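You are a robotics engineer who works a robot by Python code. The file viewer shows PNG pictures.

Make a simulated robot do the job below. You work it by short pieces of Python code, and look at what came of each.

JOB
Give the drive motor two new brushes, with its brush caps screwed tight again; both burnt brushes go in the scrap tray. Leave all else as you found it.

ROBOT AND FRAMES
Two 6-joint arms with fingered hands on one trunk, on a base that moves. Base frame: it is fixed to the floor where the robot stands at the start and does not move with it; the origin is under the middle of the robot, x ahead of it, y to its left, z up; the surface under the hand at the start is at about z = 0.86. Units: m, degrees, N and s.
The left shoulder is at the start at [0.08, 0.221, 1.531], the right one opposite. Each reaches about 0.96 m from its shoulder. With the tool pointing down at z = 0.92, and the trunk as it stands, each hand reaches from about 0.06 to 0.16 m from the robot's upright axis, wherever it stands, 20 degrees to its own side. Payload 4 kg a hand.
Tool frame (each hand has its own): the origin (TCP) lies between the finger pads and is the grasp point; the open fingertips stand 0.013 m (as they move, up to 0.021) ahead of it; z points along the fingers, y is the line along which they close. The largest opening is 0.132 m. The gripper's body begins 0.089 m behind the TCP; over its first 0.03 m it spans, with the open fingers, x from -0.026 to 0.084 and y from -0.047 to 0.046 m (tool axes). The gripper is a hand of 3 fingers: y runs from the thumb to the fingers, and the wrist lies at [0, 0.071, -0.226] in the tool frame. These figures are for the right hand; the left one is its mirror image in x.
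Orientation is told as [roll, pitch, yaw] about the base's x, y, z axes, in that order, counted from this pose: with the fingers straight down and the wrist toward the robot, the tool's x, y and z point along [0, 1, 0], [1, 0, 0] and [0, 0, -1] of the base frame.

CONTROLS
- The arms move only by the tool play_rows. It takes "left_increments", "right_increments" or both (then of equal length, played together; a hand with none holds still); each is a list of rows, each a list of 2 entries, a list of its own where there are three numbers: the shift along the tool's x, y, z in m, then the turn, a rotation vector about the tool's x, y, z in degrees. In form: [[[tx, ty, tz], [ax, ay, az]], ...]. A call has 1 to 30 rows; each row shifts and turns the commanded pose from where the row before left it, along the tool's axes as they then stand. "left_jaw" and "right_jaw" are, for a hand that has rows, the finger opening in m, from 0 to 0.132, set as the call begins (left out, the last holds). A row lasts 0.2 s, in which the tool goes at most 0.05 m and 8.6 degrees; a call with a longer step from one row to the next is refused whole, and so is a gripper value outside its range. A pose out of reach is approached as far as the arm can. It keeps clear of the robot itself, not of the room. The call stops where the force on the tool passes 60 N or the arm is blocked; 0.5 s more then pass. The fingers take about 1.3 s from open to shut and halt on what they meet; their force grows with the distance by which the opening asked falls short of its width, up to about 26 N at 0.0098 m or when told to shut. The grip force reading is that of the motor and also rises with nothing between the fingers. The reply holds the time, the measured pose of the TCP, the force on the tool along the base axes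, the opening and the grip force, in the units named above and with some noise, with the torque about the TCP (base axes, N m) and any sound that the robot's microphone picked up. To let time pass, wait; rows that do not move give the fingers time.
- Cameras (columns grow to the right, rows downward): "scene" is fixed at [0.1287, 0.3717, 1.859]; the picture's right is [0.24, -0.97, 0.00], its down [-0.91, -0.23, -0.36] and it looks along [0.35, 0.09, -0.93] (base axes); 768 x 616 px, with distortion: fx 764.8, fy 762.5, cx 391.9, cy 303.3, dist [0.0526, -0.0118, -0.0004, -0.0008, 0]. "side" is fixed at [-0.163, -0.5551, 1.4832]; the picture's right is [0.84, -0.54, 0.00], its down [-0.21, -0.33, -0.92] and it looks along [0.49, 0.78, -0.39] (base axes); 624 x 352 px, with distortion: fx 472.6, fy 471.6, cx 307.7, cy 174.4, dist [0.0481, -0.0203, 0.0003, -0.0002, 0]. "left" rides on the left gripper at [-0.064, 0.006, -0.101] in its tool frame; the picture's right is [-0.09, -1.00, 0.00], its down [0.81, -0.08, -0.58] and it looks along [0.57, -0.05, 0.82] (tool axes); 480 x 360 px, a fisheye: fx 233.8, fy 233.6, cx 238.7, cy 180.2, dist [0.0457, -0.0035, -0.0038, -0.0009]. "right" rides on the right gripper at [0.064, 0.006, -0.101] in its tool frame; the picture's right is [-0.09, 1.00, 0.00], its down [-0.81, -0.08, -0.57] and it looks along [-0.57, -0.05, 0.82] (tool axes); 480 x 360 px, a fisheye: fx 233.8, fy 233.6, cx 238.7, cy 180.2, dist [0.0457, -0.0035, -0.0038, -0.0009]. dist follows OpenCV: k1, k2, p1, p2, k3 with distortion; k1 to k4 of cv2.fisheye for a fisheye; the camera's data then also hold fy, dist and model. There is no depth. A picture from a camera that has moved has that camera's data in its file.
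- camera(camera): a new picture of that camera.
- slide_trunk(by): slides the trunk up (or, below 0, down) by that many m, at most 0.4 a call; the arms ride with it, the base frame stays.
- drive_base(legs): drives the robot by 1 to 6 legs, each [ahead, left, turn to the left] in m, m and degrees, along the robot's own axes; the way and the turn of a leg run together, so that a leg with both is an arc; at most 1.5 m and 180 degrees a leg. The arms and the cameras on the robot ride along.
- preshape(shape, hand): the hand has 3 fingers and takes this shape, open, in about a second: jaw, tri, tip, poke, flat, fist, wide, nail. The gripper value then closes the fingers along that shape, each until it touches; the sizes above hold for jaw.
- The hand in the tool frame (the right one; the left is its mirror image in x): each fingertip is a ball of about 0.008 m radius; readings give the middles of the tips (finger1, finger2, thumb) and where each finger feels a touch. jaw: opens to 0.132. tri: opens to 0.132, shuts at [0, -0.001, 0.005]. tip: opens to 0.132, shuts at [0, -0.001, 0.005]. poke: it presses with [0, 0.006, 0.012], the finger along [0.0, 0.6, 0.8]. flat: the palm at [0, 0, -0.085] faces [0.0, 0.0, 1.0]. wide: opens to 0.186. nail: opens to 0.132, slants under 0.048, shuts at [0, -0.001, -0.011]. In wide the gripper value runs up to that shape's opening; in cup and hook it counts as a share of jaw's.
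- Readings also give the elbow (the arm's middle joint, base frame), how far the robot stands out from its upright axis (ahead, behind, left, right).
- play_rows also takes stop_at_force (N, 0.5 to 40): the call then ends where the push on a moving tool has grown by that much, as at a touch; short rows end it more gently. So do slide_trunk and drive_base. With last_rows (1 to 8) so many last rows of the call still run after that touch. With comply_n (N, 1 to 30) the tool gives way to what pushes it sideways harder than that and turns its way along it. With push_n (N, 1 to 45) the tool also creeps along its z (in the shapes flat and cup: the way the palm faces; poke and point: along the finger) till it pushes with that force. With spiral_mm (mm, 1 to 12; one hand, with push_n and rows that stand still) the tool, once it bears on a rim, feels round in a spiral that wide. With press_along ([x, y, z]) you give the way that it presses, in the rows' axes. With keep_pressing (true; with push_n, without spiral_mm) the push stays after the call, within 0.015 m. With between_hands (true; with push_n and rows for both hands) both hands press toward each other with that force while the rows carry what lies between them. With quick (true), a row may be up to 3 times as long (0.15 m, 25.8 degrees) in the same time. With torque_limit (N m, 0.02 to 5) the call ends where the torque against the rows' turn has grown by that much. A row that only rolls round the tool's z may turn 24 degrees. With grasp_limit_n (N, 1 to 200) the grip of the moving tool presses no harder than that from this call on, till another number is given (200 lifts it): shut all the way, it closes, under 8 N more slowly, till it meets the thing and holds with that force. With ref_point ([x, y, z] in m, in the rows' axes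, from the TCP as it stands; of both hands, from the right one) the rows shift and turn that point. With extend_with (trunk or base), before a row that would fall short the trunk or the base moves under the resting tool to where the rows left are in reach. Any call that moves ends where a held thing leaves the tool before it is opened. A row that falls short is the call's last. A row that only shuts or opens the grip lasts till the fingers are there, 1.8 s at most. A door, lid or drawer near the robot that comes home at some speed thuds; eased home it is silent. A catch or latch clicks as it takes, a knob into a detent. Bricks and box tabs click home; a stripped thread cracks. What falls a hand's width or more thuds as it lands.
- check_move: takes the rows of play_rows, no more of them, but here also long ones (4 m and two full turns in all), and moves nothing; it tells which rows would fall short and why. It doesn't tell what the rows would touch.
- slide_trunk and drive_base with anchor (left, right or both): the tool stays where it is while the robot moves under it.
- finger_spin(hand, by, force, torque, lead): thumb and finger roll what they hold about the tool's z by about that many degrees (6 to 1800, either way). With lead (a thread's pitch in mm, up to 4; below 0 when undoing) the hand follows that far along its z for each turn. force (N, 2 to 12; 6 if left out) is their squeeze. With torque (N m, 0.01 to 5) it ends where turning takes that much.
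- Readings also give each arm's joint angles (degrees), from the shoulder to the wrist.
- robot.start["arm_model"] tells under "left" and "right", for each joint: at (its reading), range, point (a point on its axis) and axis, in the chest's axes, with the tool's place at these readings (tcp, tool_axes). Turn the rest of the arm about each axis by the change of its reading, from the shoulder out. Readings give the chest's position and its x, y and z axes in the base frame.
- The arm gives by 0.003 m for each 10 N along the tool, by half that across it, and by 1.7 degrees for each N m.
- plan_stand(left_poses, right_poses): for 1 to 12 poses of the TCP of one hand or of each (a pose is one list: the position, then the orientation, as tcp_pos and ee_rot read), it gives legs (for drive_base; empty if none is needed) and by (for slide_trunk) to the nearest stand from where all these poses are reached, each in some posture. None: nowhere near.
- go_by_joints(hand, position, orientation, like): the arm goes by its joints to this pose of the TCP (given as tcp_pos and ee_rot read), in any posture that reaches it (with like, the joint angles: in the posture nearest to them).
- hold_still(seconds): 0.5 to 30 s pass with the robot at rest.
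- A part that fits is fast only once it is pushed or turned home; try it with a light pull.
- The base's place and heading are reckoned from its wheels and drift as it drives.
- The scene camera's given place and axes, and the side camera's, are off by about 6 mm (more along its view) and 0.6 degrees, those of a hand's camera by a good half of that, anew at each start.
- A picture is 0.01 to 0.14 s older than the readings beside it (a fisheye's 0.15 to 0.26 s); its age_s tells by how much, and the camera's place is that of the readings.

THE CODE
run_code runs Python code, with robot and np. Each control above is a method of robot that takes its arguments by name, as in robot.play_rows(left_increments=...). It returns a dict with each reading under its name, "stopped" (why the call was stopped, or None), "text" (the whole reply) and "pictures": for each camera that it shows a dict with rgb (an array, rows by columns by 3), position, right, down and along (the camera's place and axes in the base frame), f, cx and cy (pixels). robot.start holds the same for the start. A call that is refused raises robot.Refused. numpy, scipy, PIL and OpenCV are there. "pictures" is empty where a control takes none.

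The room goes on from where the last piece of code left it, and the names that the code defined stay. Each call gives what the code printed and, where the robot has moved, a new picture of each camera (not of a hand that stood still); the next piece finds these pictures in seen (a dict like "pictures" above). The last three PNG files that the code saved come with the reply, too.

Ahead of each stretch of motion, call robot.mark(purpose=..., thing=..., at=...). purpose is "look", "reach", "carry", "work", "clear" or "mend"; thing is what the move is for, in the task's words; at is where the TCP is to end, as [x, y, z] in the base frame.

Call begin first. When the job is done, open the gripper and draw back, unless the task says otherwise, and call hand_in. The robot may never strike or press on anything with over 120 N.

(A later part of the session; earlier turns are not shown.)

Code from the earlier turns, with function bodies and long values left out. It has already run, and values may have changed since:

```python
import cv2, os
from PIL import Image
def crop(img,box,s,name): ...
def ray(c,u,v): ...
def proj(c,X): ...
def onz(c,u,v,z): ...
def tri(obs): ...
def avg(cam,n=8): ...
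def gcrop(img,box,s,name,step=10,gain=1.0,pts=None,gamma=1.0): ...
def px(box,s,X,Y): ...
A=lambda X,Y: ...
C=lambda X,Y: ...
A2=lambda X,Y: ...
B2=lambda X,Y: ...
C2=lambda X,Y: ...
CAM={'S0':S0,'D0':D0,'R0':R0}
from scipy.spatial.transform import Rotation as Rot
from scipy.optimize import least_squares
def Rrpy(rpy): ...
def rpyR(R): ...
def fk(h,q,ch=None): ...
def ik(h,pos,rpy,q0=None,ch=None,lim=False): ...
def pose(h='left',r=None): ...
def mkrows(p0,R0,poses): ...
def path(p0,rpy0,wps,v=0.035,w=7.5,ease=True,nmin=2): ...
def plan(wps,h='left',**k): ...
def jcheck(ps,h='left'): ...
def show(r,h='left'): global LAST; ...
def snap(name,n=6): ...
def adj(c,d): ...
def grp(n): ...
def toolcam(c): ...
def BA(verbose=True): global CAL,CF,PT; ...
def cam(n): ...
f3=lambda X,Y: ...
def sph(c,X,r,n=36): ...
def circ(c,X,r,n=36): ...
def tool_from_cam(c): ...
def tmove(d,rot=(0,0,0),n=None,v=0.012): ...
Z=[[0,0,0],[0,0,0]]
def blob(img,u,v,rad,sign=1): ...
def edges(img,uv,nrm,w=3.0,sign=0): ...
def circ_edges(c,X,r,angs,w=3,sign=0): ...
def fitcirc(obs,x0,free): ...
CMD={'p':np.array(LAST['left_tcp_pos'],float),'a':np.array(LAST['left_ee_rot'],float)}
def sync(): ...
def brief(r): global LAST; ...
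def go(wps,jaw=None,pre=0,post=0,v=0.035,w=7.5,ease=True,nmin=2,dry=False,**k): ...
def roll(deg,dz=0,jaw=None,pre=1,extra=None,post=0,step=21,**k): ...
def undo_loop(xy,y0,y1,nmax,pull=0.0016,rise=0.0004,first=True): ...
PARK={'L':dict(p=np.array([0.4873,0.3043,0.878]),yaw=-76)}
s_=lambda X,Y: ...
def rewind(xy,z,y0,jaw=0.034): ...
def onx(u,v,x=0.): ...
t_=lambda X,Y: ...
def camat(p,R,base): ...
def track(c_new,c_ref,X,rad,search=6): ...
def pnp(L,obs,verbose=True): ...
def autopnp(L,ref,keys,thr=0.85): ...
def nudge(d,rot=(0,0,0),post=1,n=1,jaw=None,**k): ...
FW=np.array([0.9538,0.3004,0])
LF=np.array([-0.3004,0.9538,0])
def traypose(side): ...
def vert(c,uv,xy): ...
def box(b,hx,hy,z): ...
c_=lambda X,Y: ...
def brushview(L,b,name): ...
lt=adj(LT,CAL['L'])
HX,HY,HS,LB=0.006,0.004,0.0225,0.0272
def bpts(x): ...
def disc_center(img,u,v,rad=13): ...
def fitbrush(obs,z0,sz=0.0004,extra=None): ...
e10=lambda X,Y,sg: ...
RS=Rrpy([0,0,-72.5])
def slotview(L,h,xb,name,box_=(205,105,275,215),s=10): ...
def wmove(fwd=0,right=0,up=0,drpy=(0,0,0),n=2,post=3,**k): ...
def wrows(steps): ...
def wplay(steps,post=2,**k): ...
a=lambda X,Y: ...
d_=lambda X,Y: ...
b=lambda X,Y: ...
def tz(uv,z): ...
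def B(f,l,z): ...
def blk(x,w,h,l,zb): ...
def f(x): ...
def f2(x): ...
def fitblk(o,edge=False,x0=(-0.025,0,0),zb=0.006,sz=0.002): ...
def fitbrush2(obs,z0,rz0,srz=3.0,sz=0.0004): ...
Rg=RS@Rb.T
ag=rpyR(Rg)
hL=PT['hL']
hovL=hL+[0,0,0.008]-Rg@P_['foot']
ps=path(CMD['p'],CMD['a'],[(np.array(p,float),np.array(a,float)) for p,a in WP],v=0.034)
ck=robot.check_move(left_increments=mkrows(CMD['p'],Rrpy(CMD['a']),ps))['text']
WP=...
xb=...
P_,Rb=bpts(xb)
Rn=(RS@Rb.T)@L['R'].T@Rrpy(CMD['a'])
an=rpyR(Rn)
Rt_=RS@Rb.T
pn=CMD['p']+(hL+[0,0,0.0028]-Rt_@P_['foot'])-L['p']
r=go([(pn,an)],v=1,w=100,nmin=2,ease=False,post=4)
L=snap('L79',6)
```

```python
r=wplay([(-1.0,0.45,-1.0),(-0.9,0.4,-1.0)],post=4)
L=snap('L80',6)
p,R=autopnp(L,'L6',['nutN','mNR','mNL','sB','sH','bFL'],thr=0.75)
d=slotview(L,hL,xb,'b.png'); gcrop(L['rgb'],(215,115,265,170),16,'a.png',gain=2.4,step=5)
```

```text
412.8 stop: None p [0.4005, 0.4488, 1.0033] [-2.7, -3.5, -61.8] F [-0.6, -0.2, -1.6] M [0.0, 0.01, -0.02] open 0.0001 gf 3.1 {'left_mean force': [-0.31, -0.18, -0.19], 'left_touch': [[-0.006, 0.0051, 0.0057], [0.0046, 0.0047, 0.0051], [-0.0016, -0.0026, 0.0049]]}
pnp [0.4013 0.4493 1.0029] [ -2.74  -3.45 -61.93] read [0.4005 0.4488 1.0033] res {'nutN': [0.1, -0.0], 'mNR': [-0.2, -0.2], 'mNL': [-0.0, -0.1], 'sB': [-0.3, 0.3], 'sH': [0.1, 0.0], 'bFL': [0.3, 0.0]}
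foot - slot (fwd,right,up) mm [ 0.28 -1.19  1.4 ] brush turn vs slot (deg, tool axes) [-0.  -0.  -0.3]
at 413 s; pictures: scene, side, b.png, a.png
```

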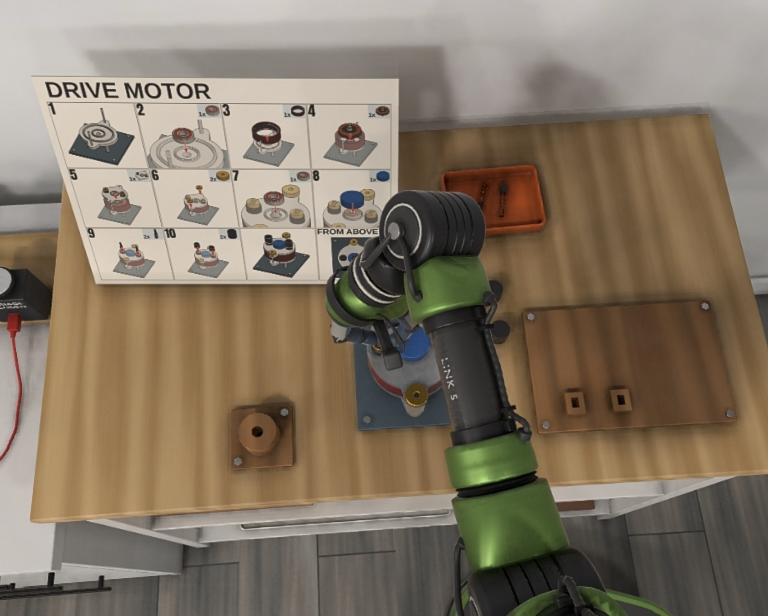

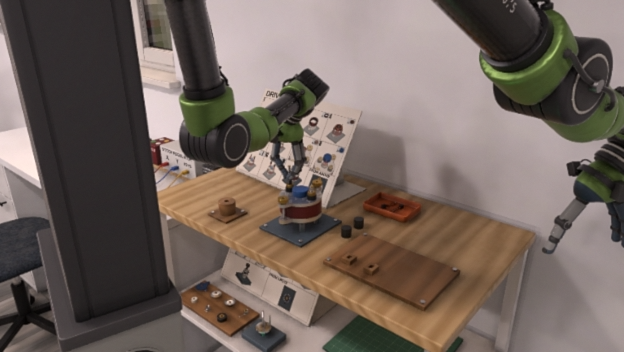

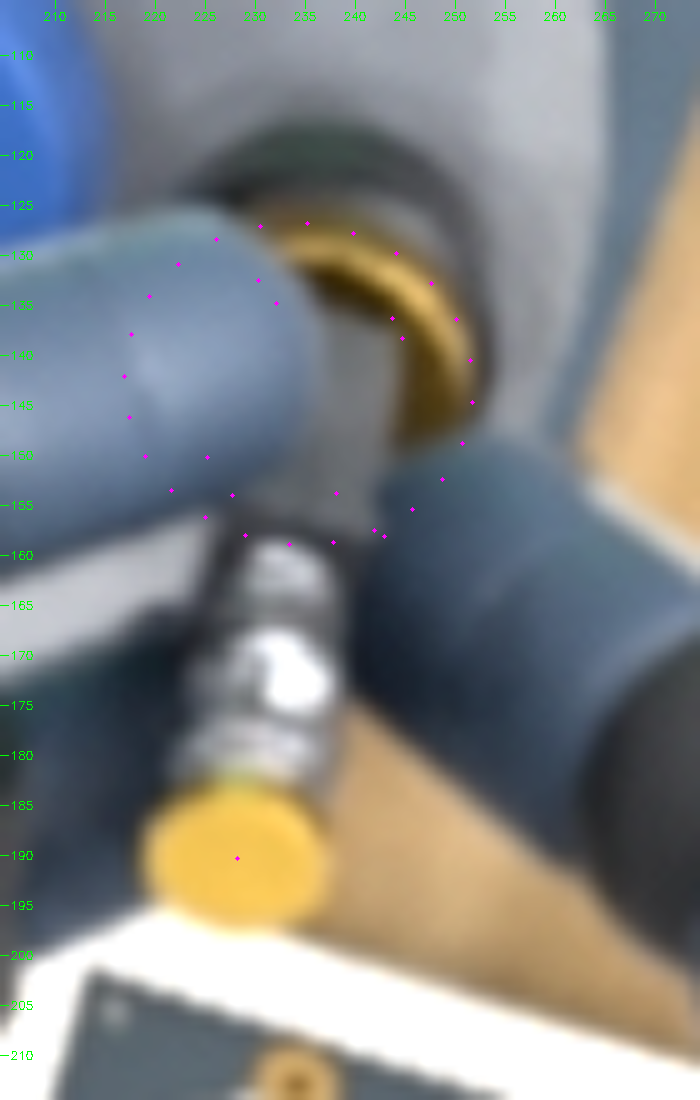

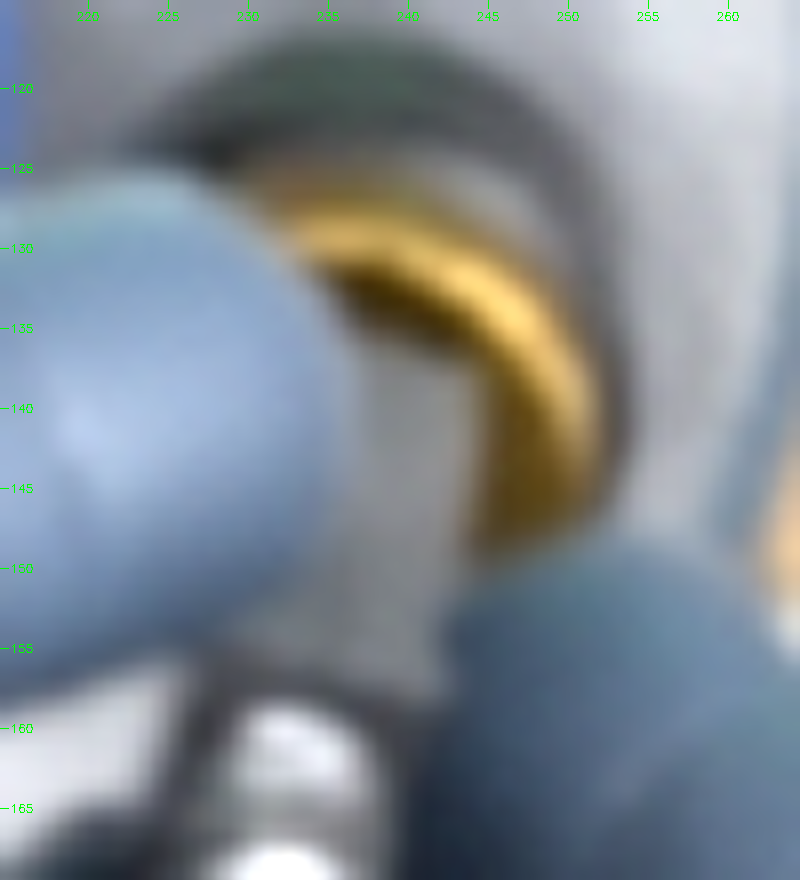

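```python
r=wplay([(0.1,1.0,-0.3)],post=4)
L=snap('L81',6)
p,R=autopnp(L,'L6',['nutN','mNR','mNL','sB','sH','bFL'],thr=0.75)
d=slotview(L,hL,xb,'a.png')
if abs(d@FW)<0.0008 and abs(d@LF)<0.0007:
    robot.mark(purpose='work',thing='new brush',at=[float(hovL[0]),float(hovL[1]),0.990])
    r=wplay([(0,0,-1.5),(0,0,-2),(0,0,-2.5),(0,0,-3),(0,0,-3)],post=2,stop_at_force=2.5)
    if r['stopped']: sync()
    L=snap('L82',6)
    p,R=autopnp(L,'L6',['nutN','mNR','mNL','sB','sH','bFL'],thr=0.7)
    d=slotview(L,hL,xb,'b.png')
```

```text
413.9 stop: None p [0.402, 0.4484, 1.0029] [-2.7, -3.5, -61.9] F [-0.4, 0.5, -0.3] M [-0.01, 0.0, 0.01] open 0.0001 gf 2.8 {'left_mean force': [0.46, 0.02, -0.12], 'left_touch': [[-0.0076, 0.0047, 0.0059], [0.0057, 0.0052, 0.0053], [-0.0021, -0.0015, 0.0045]]}
pnp [0.4021 0.4477 1.0033] [ -2.72  -3.46 -61.97] read [0.402  0.4484 1.0029] res {'nutN': [0.1, -0.0], 'mNR': [-0.1, -0.3], 'mNL': [-0.2, -0.1], 'sB': [-0.2, 0.4], 'sH': [0.1, -0.0], 'bFL': [0.2, 0.1]}
foot - slot (fwd,right,up) mm [0.49 0.57 1.75] brush turn vs slot (deg, tool axes) [-0.  -0.  -0.2]
415.7 stop: None p [0.4019, 0.4491, 0.9913] [-2.7, -3.5, -61.9] F [0.9, 0.3, 0.1] M [0.0, -0.03, -0.01] open 0.0001 gf 2.8 {'left_mean force': [0.58, 0.46, 0.18], 'left_touch': [[-0.0069, 0.0046, 0.0051], [0.0046, 0.0058, 0.0057], [-0.0017, -0.0024, 0.0051]]}
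pnp [0.4013 0.4478 0.9914] [ -2.76  -3.45 -61.96] read [0.4019 0.4491 0.9913] res {'nutN': [0.0, 0.0], 'mNR': [-0.1, -0.1], 'mNL': [-0.1, -0.1], 'sB': [-0.0, 0.2], 'sH': [0.0, -0.0], 'bFL': [0.1, -0.0]}
foot - slot (fwd,right,up) mm [ -0.17   0.23 -10.09] brush turn vs slot (deg, tool axes) [-0.  -0.  -0.2]
at 416 s; pictures: scene, left, side, a.png, b.png
```

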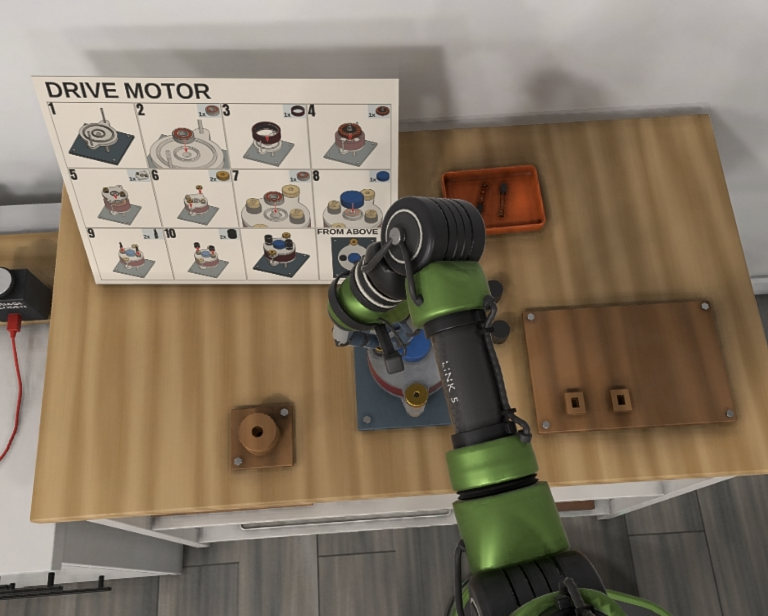

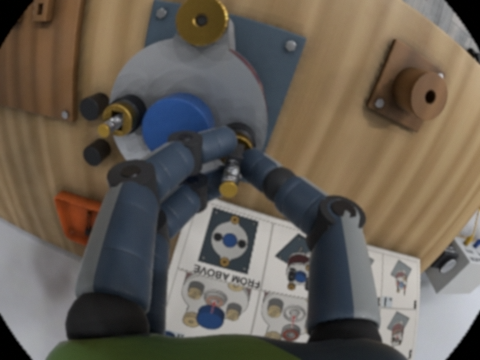

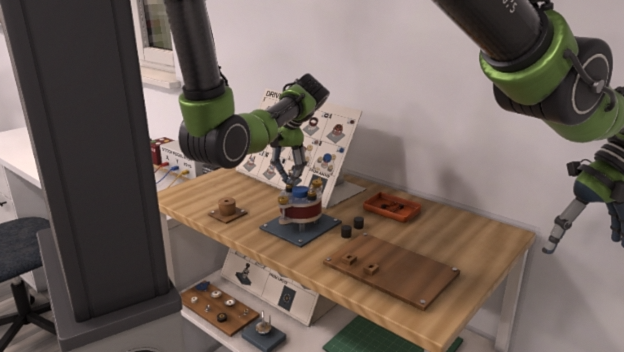

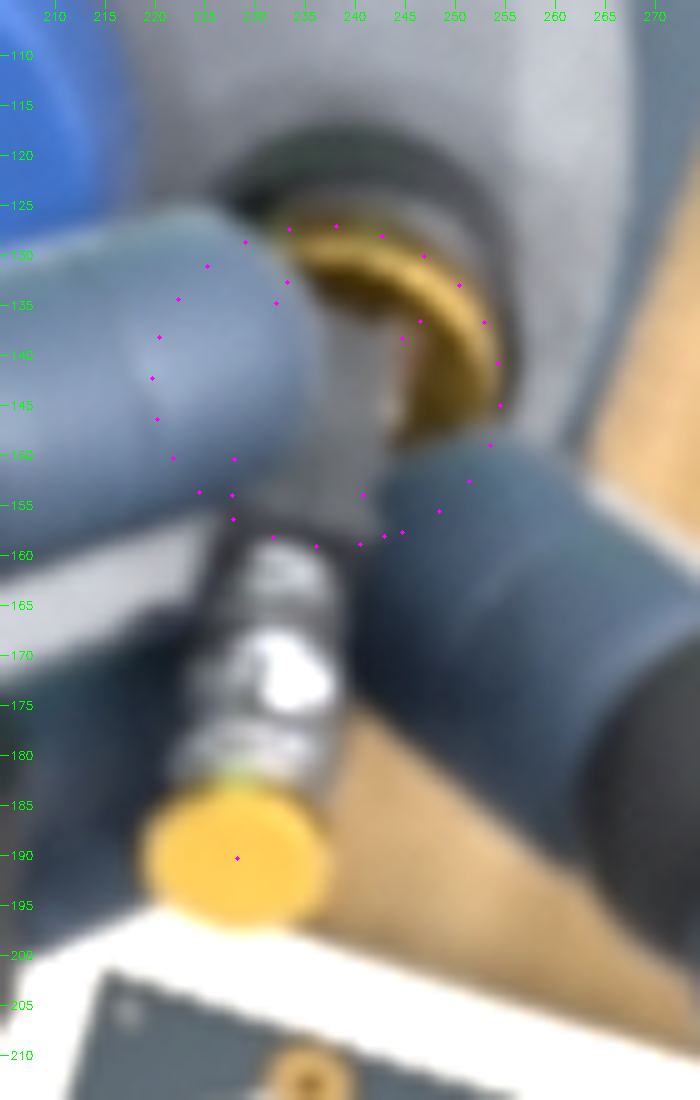

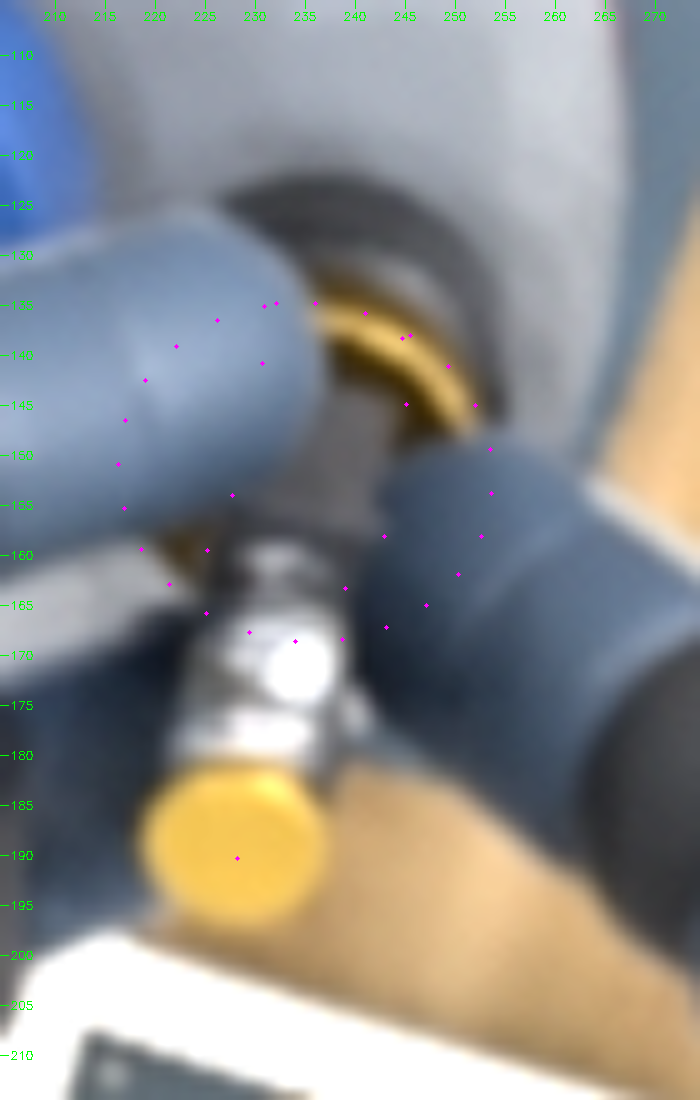

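```python
robot.mark(purpose='clear',thing='new brush',at=[float(v) for v in CMD['p']])
r=brief(robot.play_rows(left_increments=[Z]*3,left_jaw=0.017))
L=snap('L83',6)
p,R=autopnp(L,'L6',['nutN','mNR','mNL','sB','sH','bFL'],thr=0.7); c=L['cam']
pts=np.vstack([circ(c,hL,0.011,24),circ(c,np.r_[hL[:2],0.989],0.00375,12)])
gcrop(L['rgb'],(205,105,275,215),10,'b.png',gain=2.0,step=5,pts=pts)
```

```text
417.4 stop: None p [0.4017, 0.4491, 0.9913] [-2.7, -3.5, -61.9] F [-0.5, -0.1, 0.1] M [0.02, -0.03, -0.02] open 0.0175 gf 0.1 {'left_mean force': [0.06, 0.23, 0.07]}
pnp [0.401  0.4478 0.9916] [ -2.74  -3.48 -61.93] read [0.4017 0.4491 0.9913] res {'nutN': [0.0, -0.0], 'mNR': [-0.1, -0.2], 'mNL': [-0.0, -0.2], 'sB': [-0.2, 0.3], 'sH': [0.0, 0.0], 'bFL': [0.2, 0.2]}
at 417 s; pictures: scene, left, side, b.png
```

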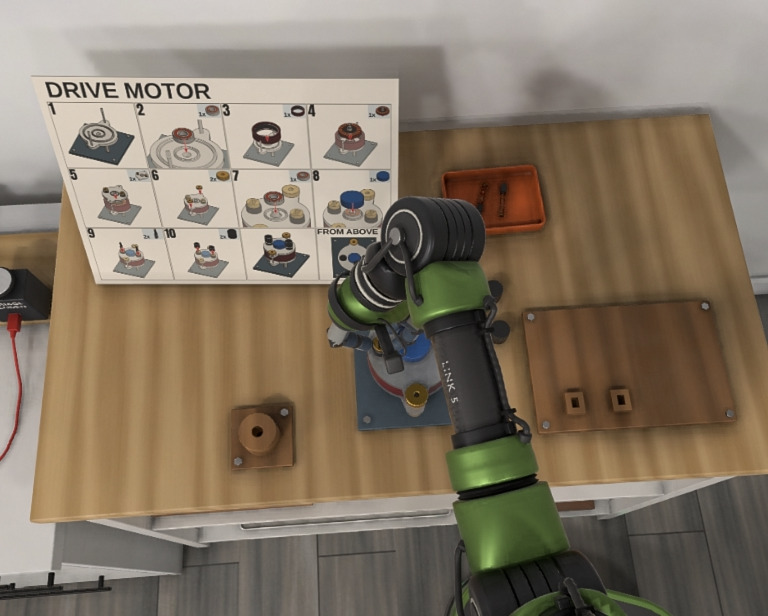

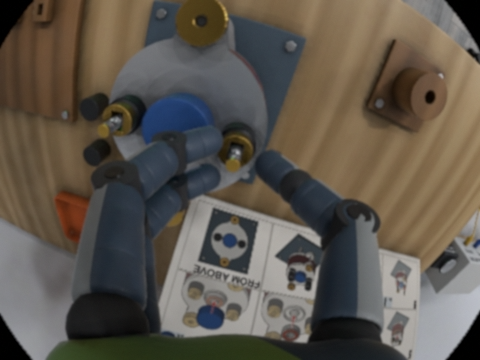

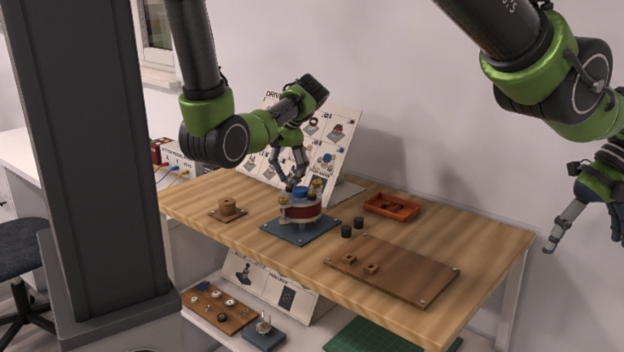

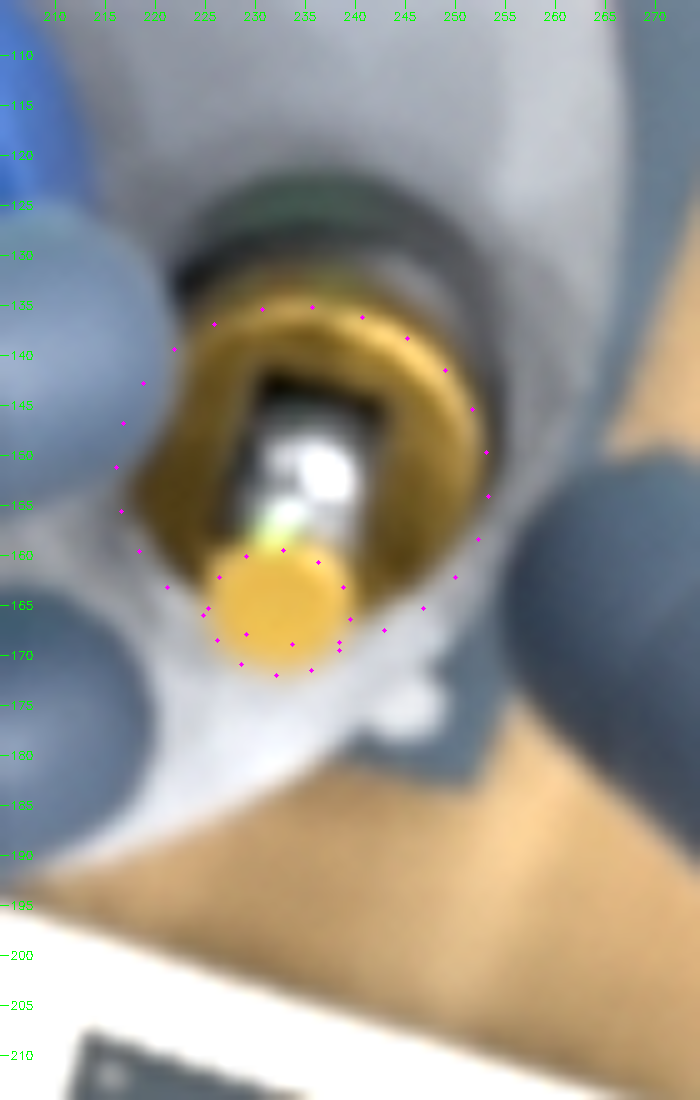

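```python
cs=cam('S0'); S=avg('scene',6); gcrop(S['rgb'],(470,270,525,355),10,'a.png',gain=2.0,step=5)
pk=PARK['L']['p'].copy(); ak=[0,0,PARK['L']['yaw']]
WP=[(CMD['p']+[0.001,-0.002,0.026],[-1.5,-2,-64]),([0.465,0.340,1.014],[0,0,-74]),([pk[0]-0.001,pk[1]+0.002,0.955],ak),([pk[0],pk[1],0.902],ak)]
ps=path(CMD['p'],CMD['a'],[(np.array(p,float),np.array(a,float)) for p,a in WP],v=0.03); jcheck(ps)
ck=robot.check_move(left_increments=mkrows(CMD['p'],Rrpy(CMD['a']),ps))['text']; print(len(ps),ck)
if 'every row is in reach' in ck:
    robot.mark(purpose='reach',thing='brush cap',at=[float(v) for v in pk])
    r=go(WP,v=0.03,jaw=0.032,post=3)
    L=snap('L84',6); gcrop(L['rgb'],(180,95,300,215),8,'b.png',gain=2.4,step=5)
```

```text
[0.4041 0.4467 1.0042] [ -2.  -3. -62.] [  26.6    3.1    0.    97.5  -38.1 -100.7  -97.2] 0.0
[0.4052 0.4445 1.0181] [ -1.  -2. -64.] [  25.8    2.4    0.   100.4  -39.  -101.1  -99. ] 0.0
[0.4131 0.4303 1.0179] [ -1.  -1. -67.] [  23.     1.9    0.   100.9  -39.6 -100.7  -98.5] 0.0
[0.4278 0.4043 1.0172] [ -0.  -1. -69.] [  18.4    1.8    0.   100.8  -40.2 -101.5  -96.6] 0.0
[0.4449 0.3743 1.0162] [ -0.  -0. -72.] [  13.2    2.5    0.    99.7  -40.8 -102.8  -94.1] 0.0
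[0.4601 0.3481 1.0148] [ -0.  -0. -73.] [   8.9    3.6    0.    98.2  -41.  -103.9  -91.9] 0.0
[0.4708 0.3306 1.0088] [  0.   0. -75.] [   6.2    4.5    0.    96.   -40.8 -103.9  -89.9] 0.0
[0.4807 0.3152 0.9856] [  0.   0. -76.] [   4.     5.5    0.    91.   -40.2 -101.7  -86.2] 0.0
[0.4862 0.3066 0.9576] [  0.   0. -76.] [  2.7   6.4   0.   85.3 -39.6 -98.5 -82.4] 0.0
[0.487  0.305  0.9323] [  0.   0. -76.] [  2.5   7.    0.   80.3 -39.2 -95.2 -79.4] 0.0
[0.4873 0.3044 0.9119] [  0.   0. -76.] [  2.4   7.7   0.   76.  -39.1 -92.5 -77. ] 0.0
[0.4873 0.3043 0.902 ] [  0.   0. -76.] [  2.4   8.1   0.   73.8 -39.  -91.1 -75.9] 0.0
12 every row is in reach
left fingertips at the last pose, as now bent (base frame): [[0.477, 0.285, 0.898], [0.501, 0.29, 0.898], [0.481, 0.322, 0.898]]
420.5 stop: None p [0.4846, 0.3057, 0.9008] [0.4, -0.2, -76.4] F [0.6, -0.4, 0.6] M [0.01, 0.02, -0.01] open 0.0308 gf 0.1 {'left_mean force': [0.49, 0.25, -0.21]}
at 421 s; pictures: scene, left, side, a.png, b.png
```

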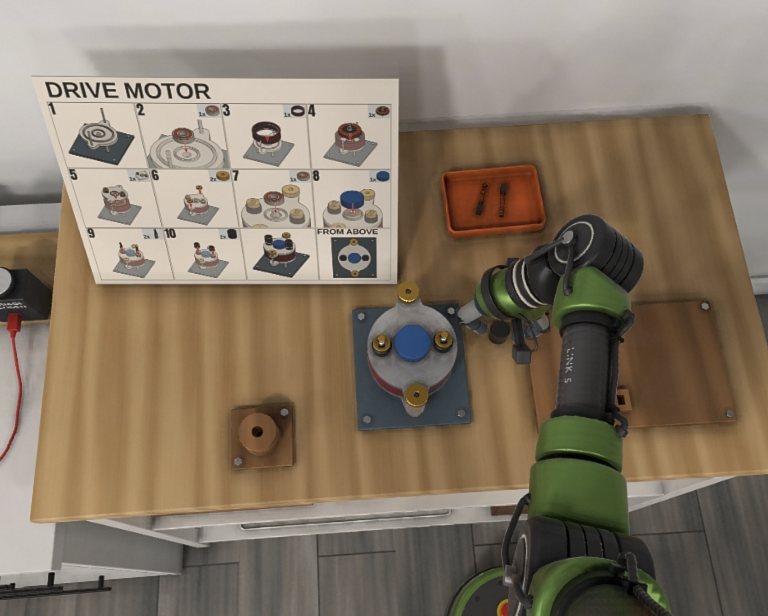

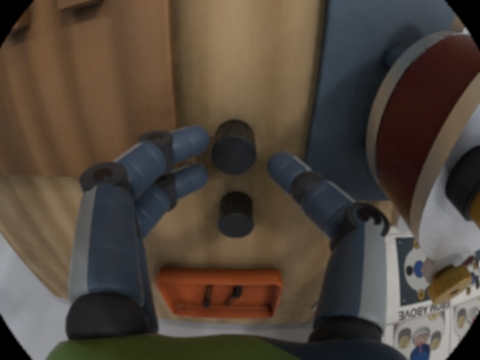

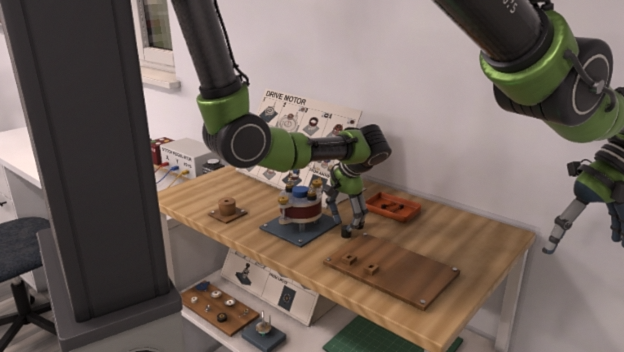

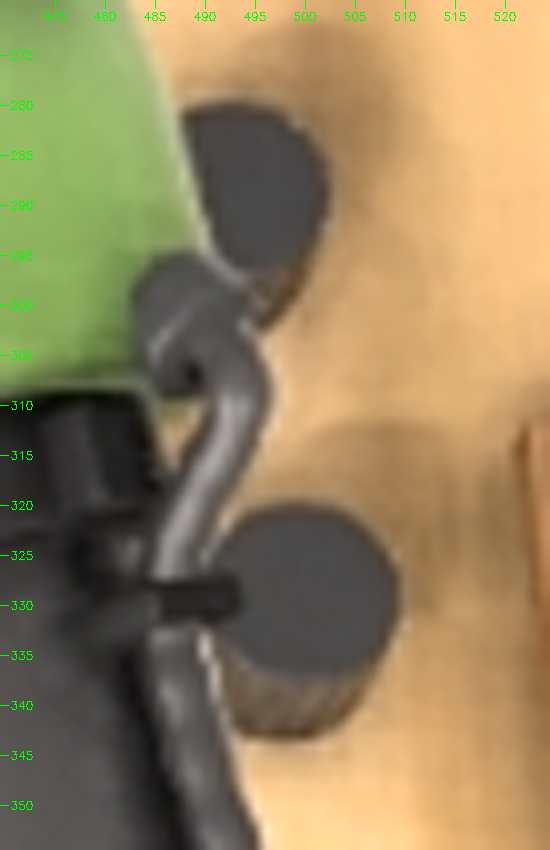

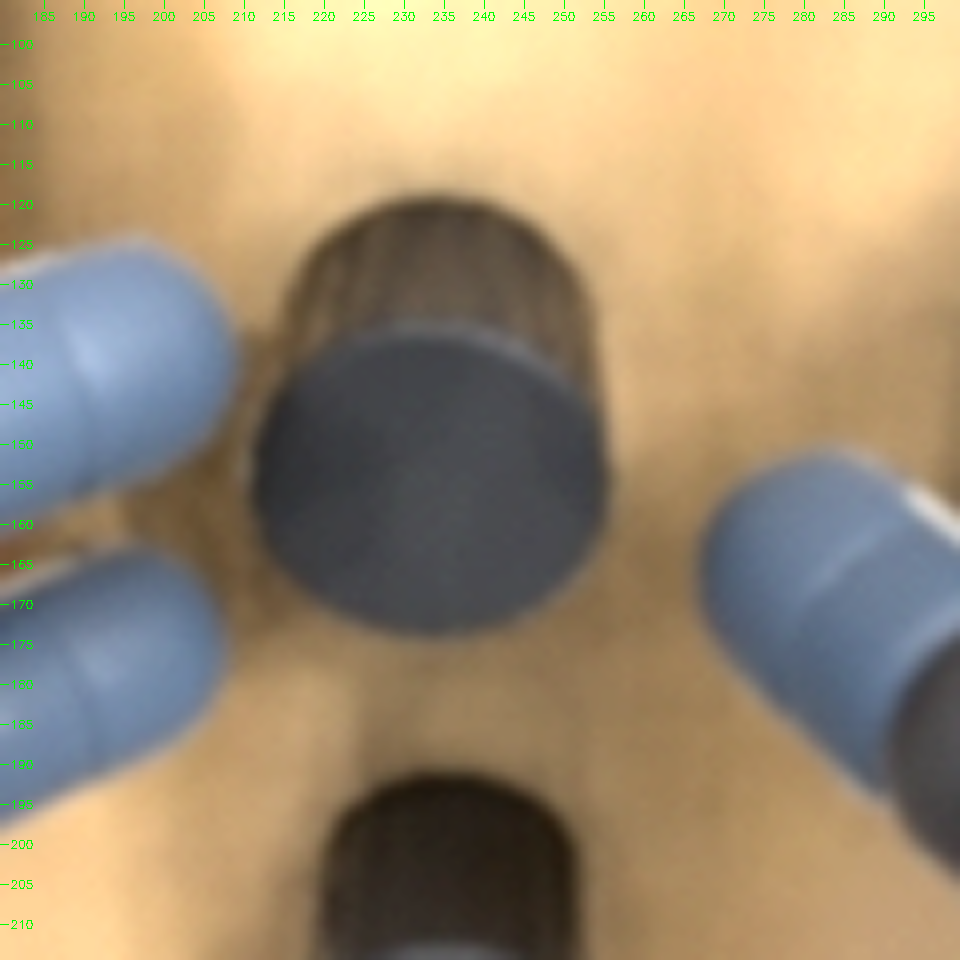

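```python
def cylpose(x):
    Rc=Rot.from_rotvec(np.radians([x[3],x[4],0])).as_matrix(); return x[:3],Rc,x[5],x[6]
def fitcyl(top,bot,x0,prior,side=()):
    def rad(uv,c,Rc):
        o,d=ray(lt,*uv); n=Rc[:,2]; X=o+d*((c-o)@n)/(d@n); return np.linalg.norm(X-c)
    def f(x):
        c,Rc,r_,h=cylpose(x); res=[(rad(uv,c,Rc)-r_)/0.00025 for uv in top]+[(rad(uv,c+Rc[:,2]*h,Rc)-r_)/0.00025 for uv in bot]
        for uv in side:
            o,d=ray(lt,*uv); m=np.cross(d,Rc[:,2]); m/=np.linalg.norm(m); res.append((abs((c-o)@m)-r_)/0.00025)
        return np.r_[res,prior(x)]
    s=least_squares(f,x0,x_scale=[1e-3]*3+[1,1,1e-3,1e-3]); sd=np.sqrt(np.diag(np.linalg.inv(s.jac.T@s.jac)))
    print('top',np.round(s.x[:3]*1e3,2),'tilt',np.round(s.x[3:5],2),'r,h',np.round(s.x[5:]*1e3,2),'sd',np.round(sd*[1e3,1e3,1e3,1,1,1e3,1e3],2),'res',np.round(s.fun,1)); return s.x
xc=fitcyl([(210.7,153),(233,174.5),(255.5,155),(233,134.5),(217,167.5),(249.5,168.5),(218,139.5),(249,140.5)],[(234,118.5),(222,122.5),(246,122.7),(215.5,131),(252.5,131.5)],[0.003,0,0.017,0,0,0.013,0.024],lambda x:[(x[2]+x[6]-0.0405)/0.0007,x[3]/0.4,x[4]/0.4])
for k in ['L9','L10','L11','L12','L13']:
    r_=CAM[k]['r']; print(k,r_['left_tcp_pos'],r_['left_ee_rot'],r_['left_opening'],r_['left_grasp_force'])
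```

```text
top [ 1.27  2.6  14.92] tilt [0.   0.13] r,h [12.91 25.57] sd [0.46 0.11 0.86 0.31 0.38 0.14 0.65] res [-0.   0.9 -0.6  0.4 -1.   0.5  0.3 -0.   0.5 -0.2 -0.4 -0.  -0.3 -0.   0.   0.3]
L9 [0.4033, 0.4458, 0.9895] [0.1, 0.1, -50.5] 0.0184 9.9
L10 [0.4049, 0.4452, 0.992] [0.1, -0.2, -52.0] 0.0181 7.2
L11 [0.4862, 0.3052, 0.8943] [0.2, 0.2, -76.1] 0.0187 7.0
L12 [0.4873, 0.3043, 0.8775] [0.3, 0.2, -76.1] 0.018 8.0
L13 [0.4868, 0.3044, 0.9062] [0.3, 0.2, -76.1] 0.0298 0.1
at 421 s; pictures: none, as the robot has not moved
```

```python
tiles=[]
for k in ['L6','L7','L9','L10','L11','L12']:
    c=CAM[k]; r_=c['r']; print(k,r_['clock'],r_['left_tcp_pos'],r_['left_ee_rot'],r_['left_opening'])
    im=np.clip(c['rgb'][120:215,190:285].astype(np.float32)*2.4,0,255).astype(np.uint8)
    im=cv2.resize(im,None,fx=5,fy=5,interpolation=cv2.INTER_CUBIC).copy()
    for zt,col in ((-0.003,(255,0,255)),):
        for u,v in circ(lt,[0.0005,0.001,zt],0.013,24): cv2.circle(im,(int((u-190+.5)*5),int((v-120+.5)*5)),1,col,-1)
    for u,v in circ(lt,[0.0005,0.001,0.0225],0.013,24): cv2.circle(im,(int((u-190+.5)*5),int((v-120+.5)*5)),1,(0,255,0),-1)
    cv2.putText(im,k,(5,20),0,0.7,(0,255,0),2); tiles.append(im)
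Image.fromarray(np.vstack([np.hstack(tiles[:3]),np.hstack(tiles[3:])])).save('a.png')
```

```text
L6 42.1 [0.4021, 0.4474, 0.9863] [-0.1, -0.2, -65.4] 0.0288
L7 110.2 [0.4024, 0.4461, 0.988] [-0.8, -0.7, -65.9] 0.0298
L9 183.6 [0.4033, 0.4458, 0.9895] [0.1, 0.1, -50.5] 0.0184
L10 189.2 [0.4049, 0.4452, 0.992] [0.1, -0.2, -52.0] 0.0181
L11 194.2 [0.4862, 0.3052, 0.8943] [0.2, 0.2, -76.1] 0.0187
L12 196.4 [0.4873, 0.3043, 0.8775] [0.3, 0.2, -76.1] 0.018
at 421 s; pictures: a.png
```

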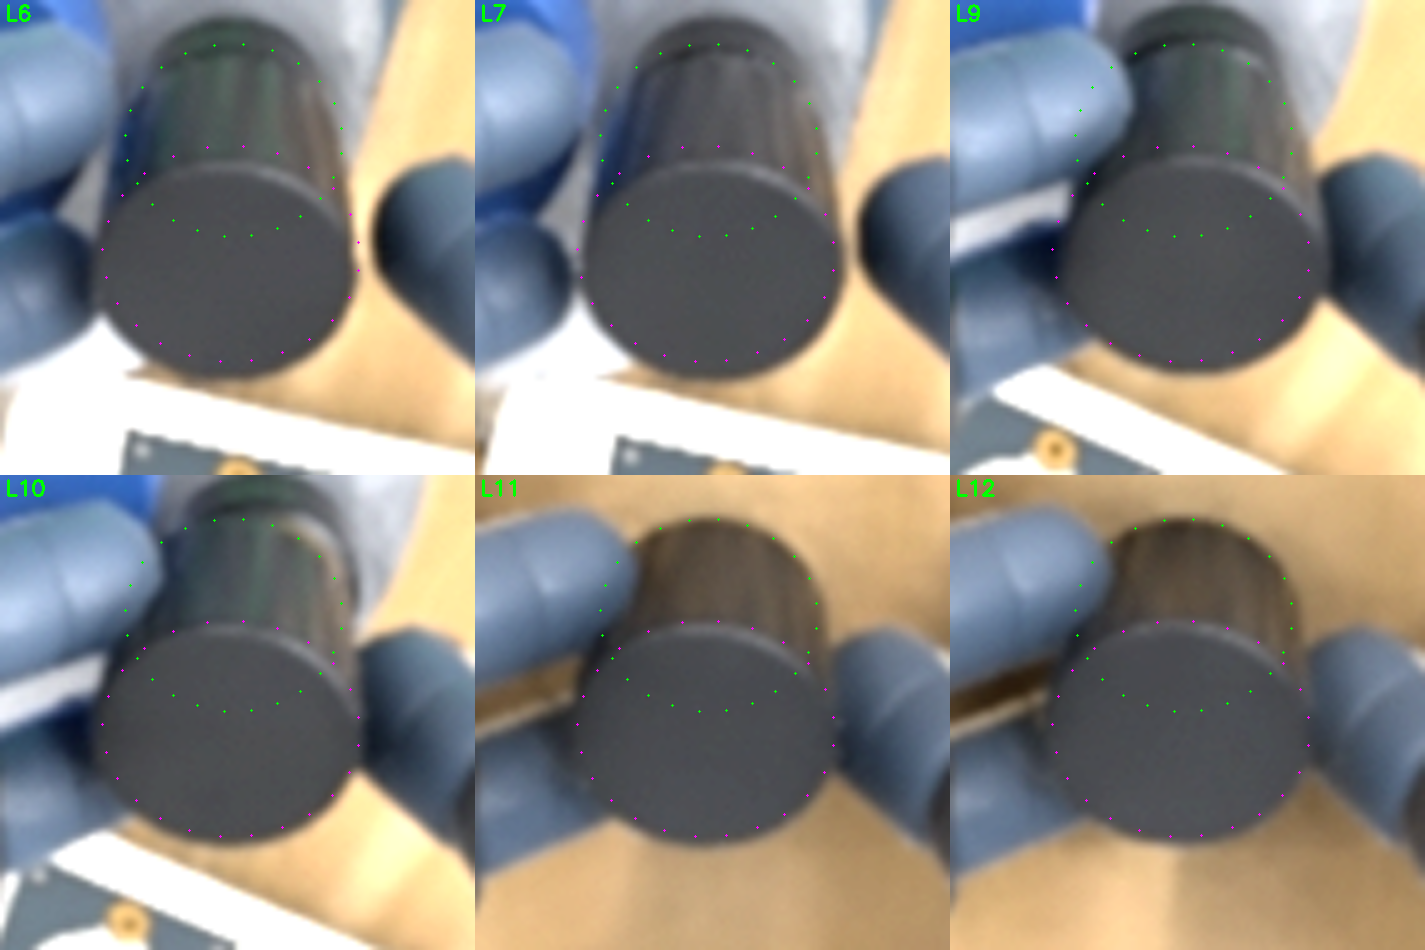

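```python
r=go([(pk+[0.0008,-0.0004,0.0005],[-0.2,0.1,-76])],v=0.009,post=3)
L=snap('L85',5)
def capshow(L,name,x=None,box_=(185,110,290,215),extra=None):
    x=np.array([0.0005,0.001,-0.003,0,0,0.013,0.0255]) if x is None else x
    c,Rc,r_,h=cylpose(x); t=np.linspace(0,2*np.pi,24,endpoint=False); ring=r_*np.stack([np.cos(t),np.sin(t),0*t],1)
    pts=np.vstack([proj(lt,c+ring@Rc.T),proj(lt,c+(ring[np.cos(t)<0.1]+[0,0,h])@Rc.T)]+([extra] if extra is not None else []))
    gcrop(L['rgb'],box_,9,name,gain=2.4,step=5,pts=pts)
capshow(L,'b.png')
```

```text
422.2 stop: None p [0.4865, 0.3034, 0.8794] [0.0, -0.2, -76.3] F [0.4, 0.1, -0.1] M [0.01, 0.0, 0.04] open 0.0308 gf 0.1 {'left_mean force': [0.1, 0.08, 0.1]}
at 422 s; pictures: scene, left, side, b.png
```

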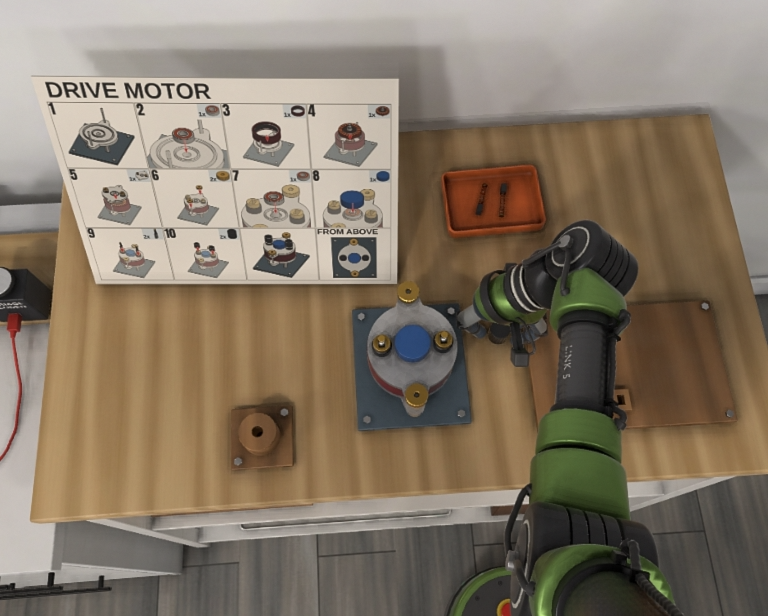

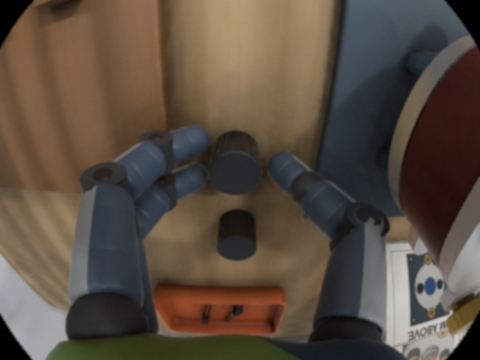

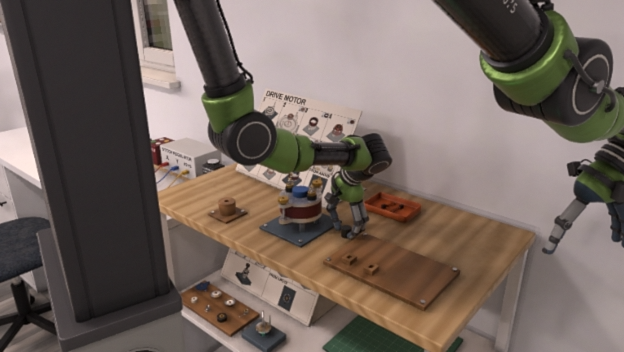

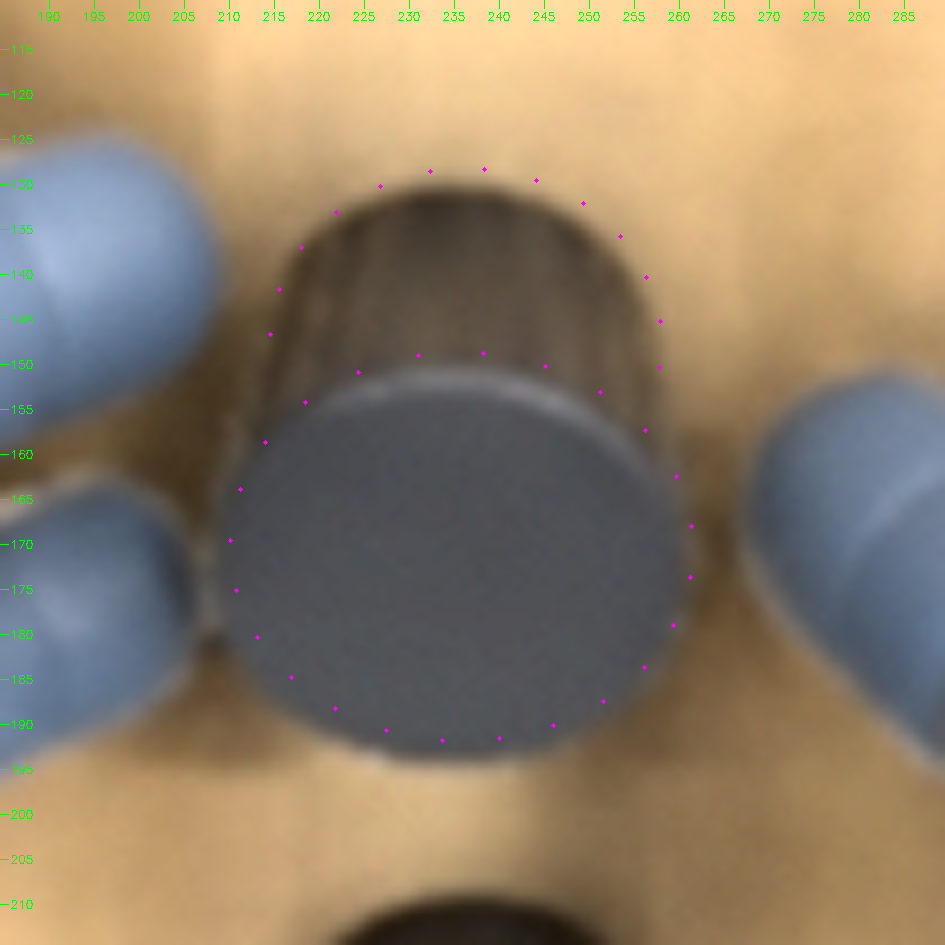

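```python
r=brief(robot.play_rows(left_increments=[Z]*2,left_jaw=0.0,grasp_limit_n=9)); print(r['left_fingertips'])
t=r.get('left_touch')
if t and all(x is not None for x in t):
    aL=[0,0,-54]; ov=np.array([0.4035,0.4457,1.0])
    WP=[(CMD['p']+[0,0,0.07],[0,0,-76]),([0.470,0.335,1.018],[0,0,-73]),([0.420,0.420,1.027],[0,0,-58]),([ov[0],ov[1],1.017],aL),(ov,aL)]
    ps=path(CMD['p'],CMD['a'],[(np.array(p,float),np.array(a,float)) for p,a in WP],v=0.028); jcheck(ps)
    ck=robot.check_move(left_increments=mkrows(CMD['p'],Rrpy(CMD['a']),ps))['text']; print(len(ps),ck)
L=snap('L86',3); capshow(L,'b.png')
```

```text
423.6 stop: None p [0.4864, 0.3032, 0.879] [-0.1, -0.2, -76.3] F [0.6, 0.6, 0.0] M [-0.02, -0.02, 0.0] open 0.019 gf 8.8 {'left_mean force': [0.03, 0.15, 0.1], 'left_touch': [[-0.0076, 0.0133, 0.0046], [0.0067, 0.0143, 0.005], [-0.0012, -0.0111, 0.004]]}
[[-0.0117, 0.0184, 0.005], [0.0125, 0.0182, 0.0044], [0.0001, -0.0166, 0.0033]]
[0.4881 0.3039 0.8882] [ -0.   0. -76.] [  2.4   8.9   0.   70.2 -39.1 -89.2 -74.3] 0.0
[0.4881 0.3039 0.9086] [ -0.   0. -76.] [  2.4   8.    0.   75.  -39.1 -92.  -76.7] 0.0
[0.4881 0.3039 0.9347] [ -0.   0. -76.] [  2.4   7.1   0.   80.6 -39.3 -95.6 -79.6] 0.0
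[0.4874 0.305  0.9608] [  0.   0. -76.] [  2.6   6.5   0.   85.6 -39.6 -99.  -82.5] 0.0
[0.4823 0.3139 0.9901] [  0.   0. -75.] [   3.9    5.8    0.    91.4  -40.3 -102.6  -86.2] 0.0
[0.4743 0.3277 1.0129] [  0.   0. -74.] [   5.9    5.2    0.    96.   -40.9 -105.1  -89.4] 0.0
[0.4653 0.3432 1.0201] [  0.   0. -72.] [   8.2    4.6    0.    97.9  -41.2 -105.9  -90.6] 0.0
[0.4528 0.3648 1.0236] [  0.   0. -68.] [  11.6    4.     0.    99.1  -41.3 -106.6  -90.8] 0.0
[0.4381 0.3899 1.0259] [  0.   0. -63.] [  15.7    3.7    0.    99.9  -41.4 -107.3  -90.7] 0.0
[0.4234 0.4145 1.027 ] [  0.   0. -59.] [  19.9    3.5    0.   100.3  -41.4 -107.7  -90.5] 0.0
[0.4073 0.4398 1.0226] [  0.   0. -55.] [  24.2    3.4    0.    99.7  -41.3 -107.   -90.3] 0.0
[0.4035 0.4457 1.0109] [  0.   0. -54.] [  25.2    3.2    0.    98.   -40.9 -105.4  -89. ] 0.0
[0.4035 0.4457 1.    ] [  0.   0. -54.] [  25.2    3.1    0.    96.3  -40.6 -104.1  -87.8] 0.0
13 every row is in reach
left fingertips at the last pose, as now bent (base frame): [[0.402, 0.425, 0.995], [0.422, 0.439, 0.995], [0.392, 0.46, 0.995]]
at 424 s; pictures: scene, left, side, b.png
```

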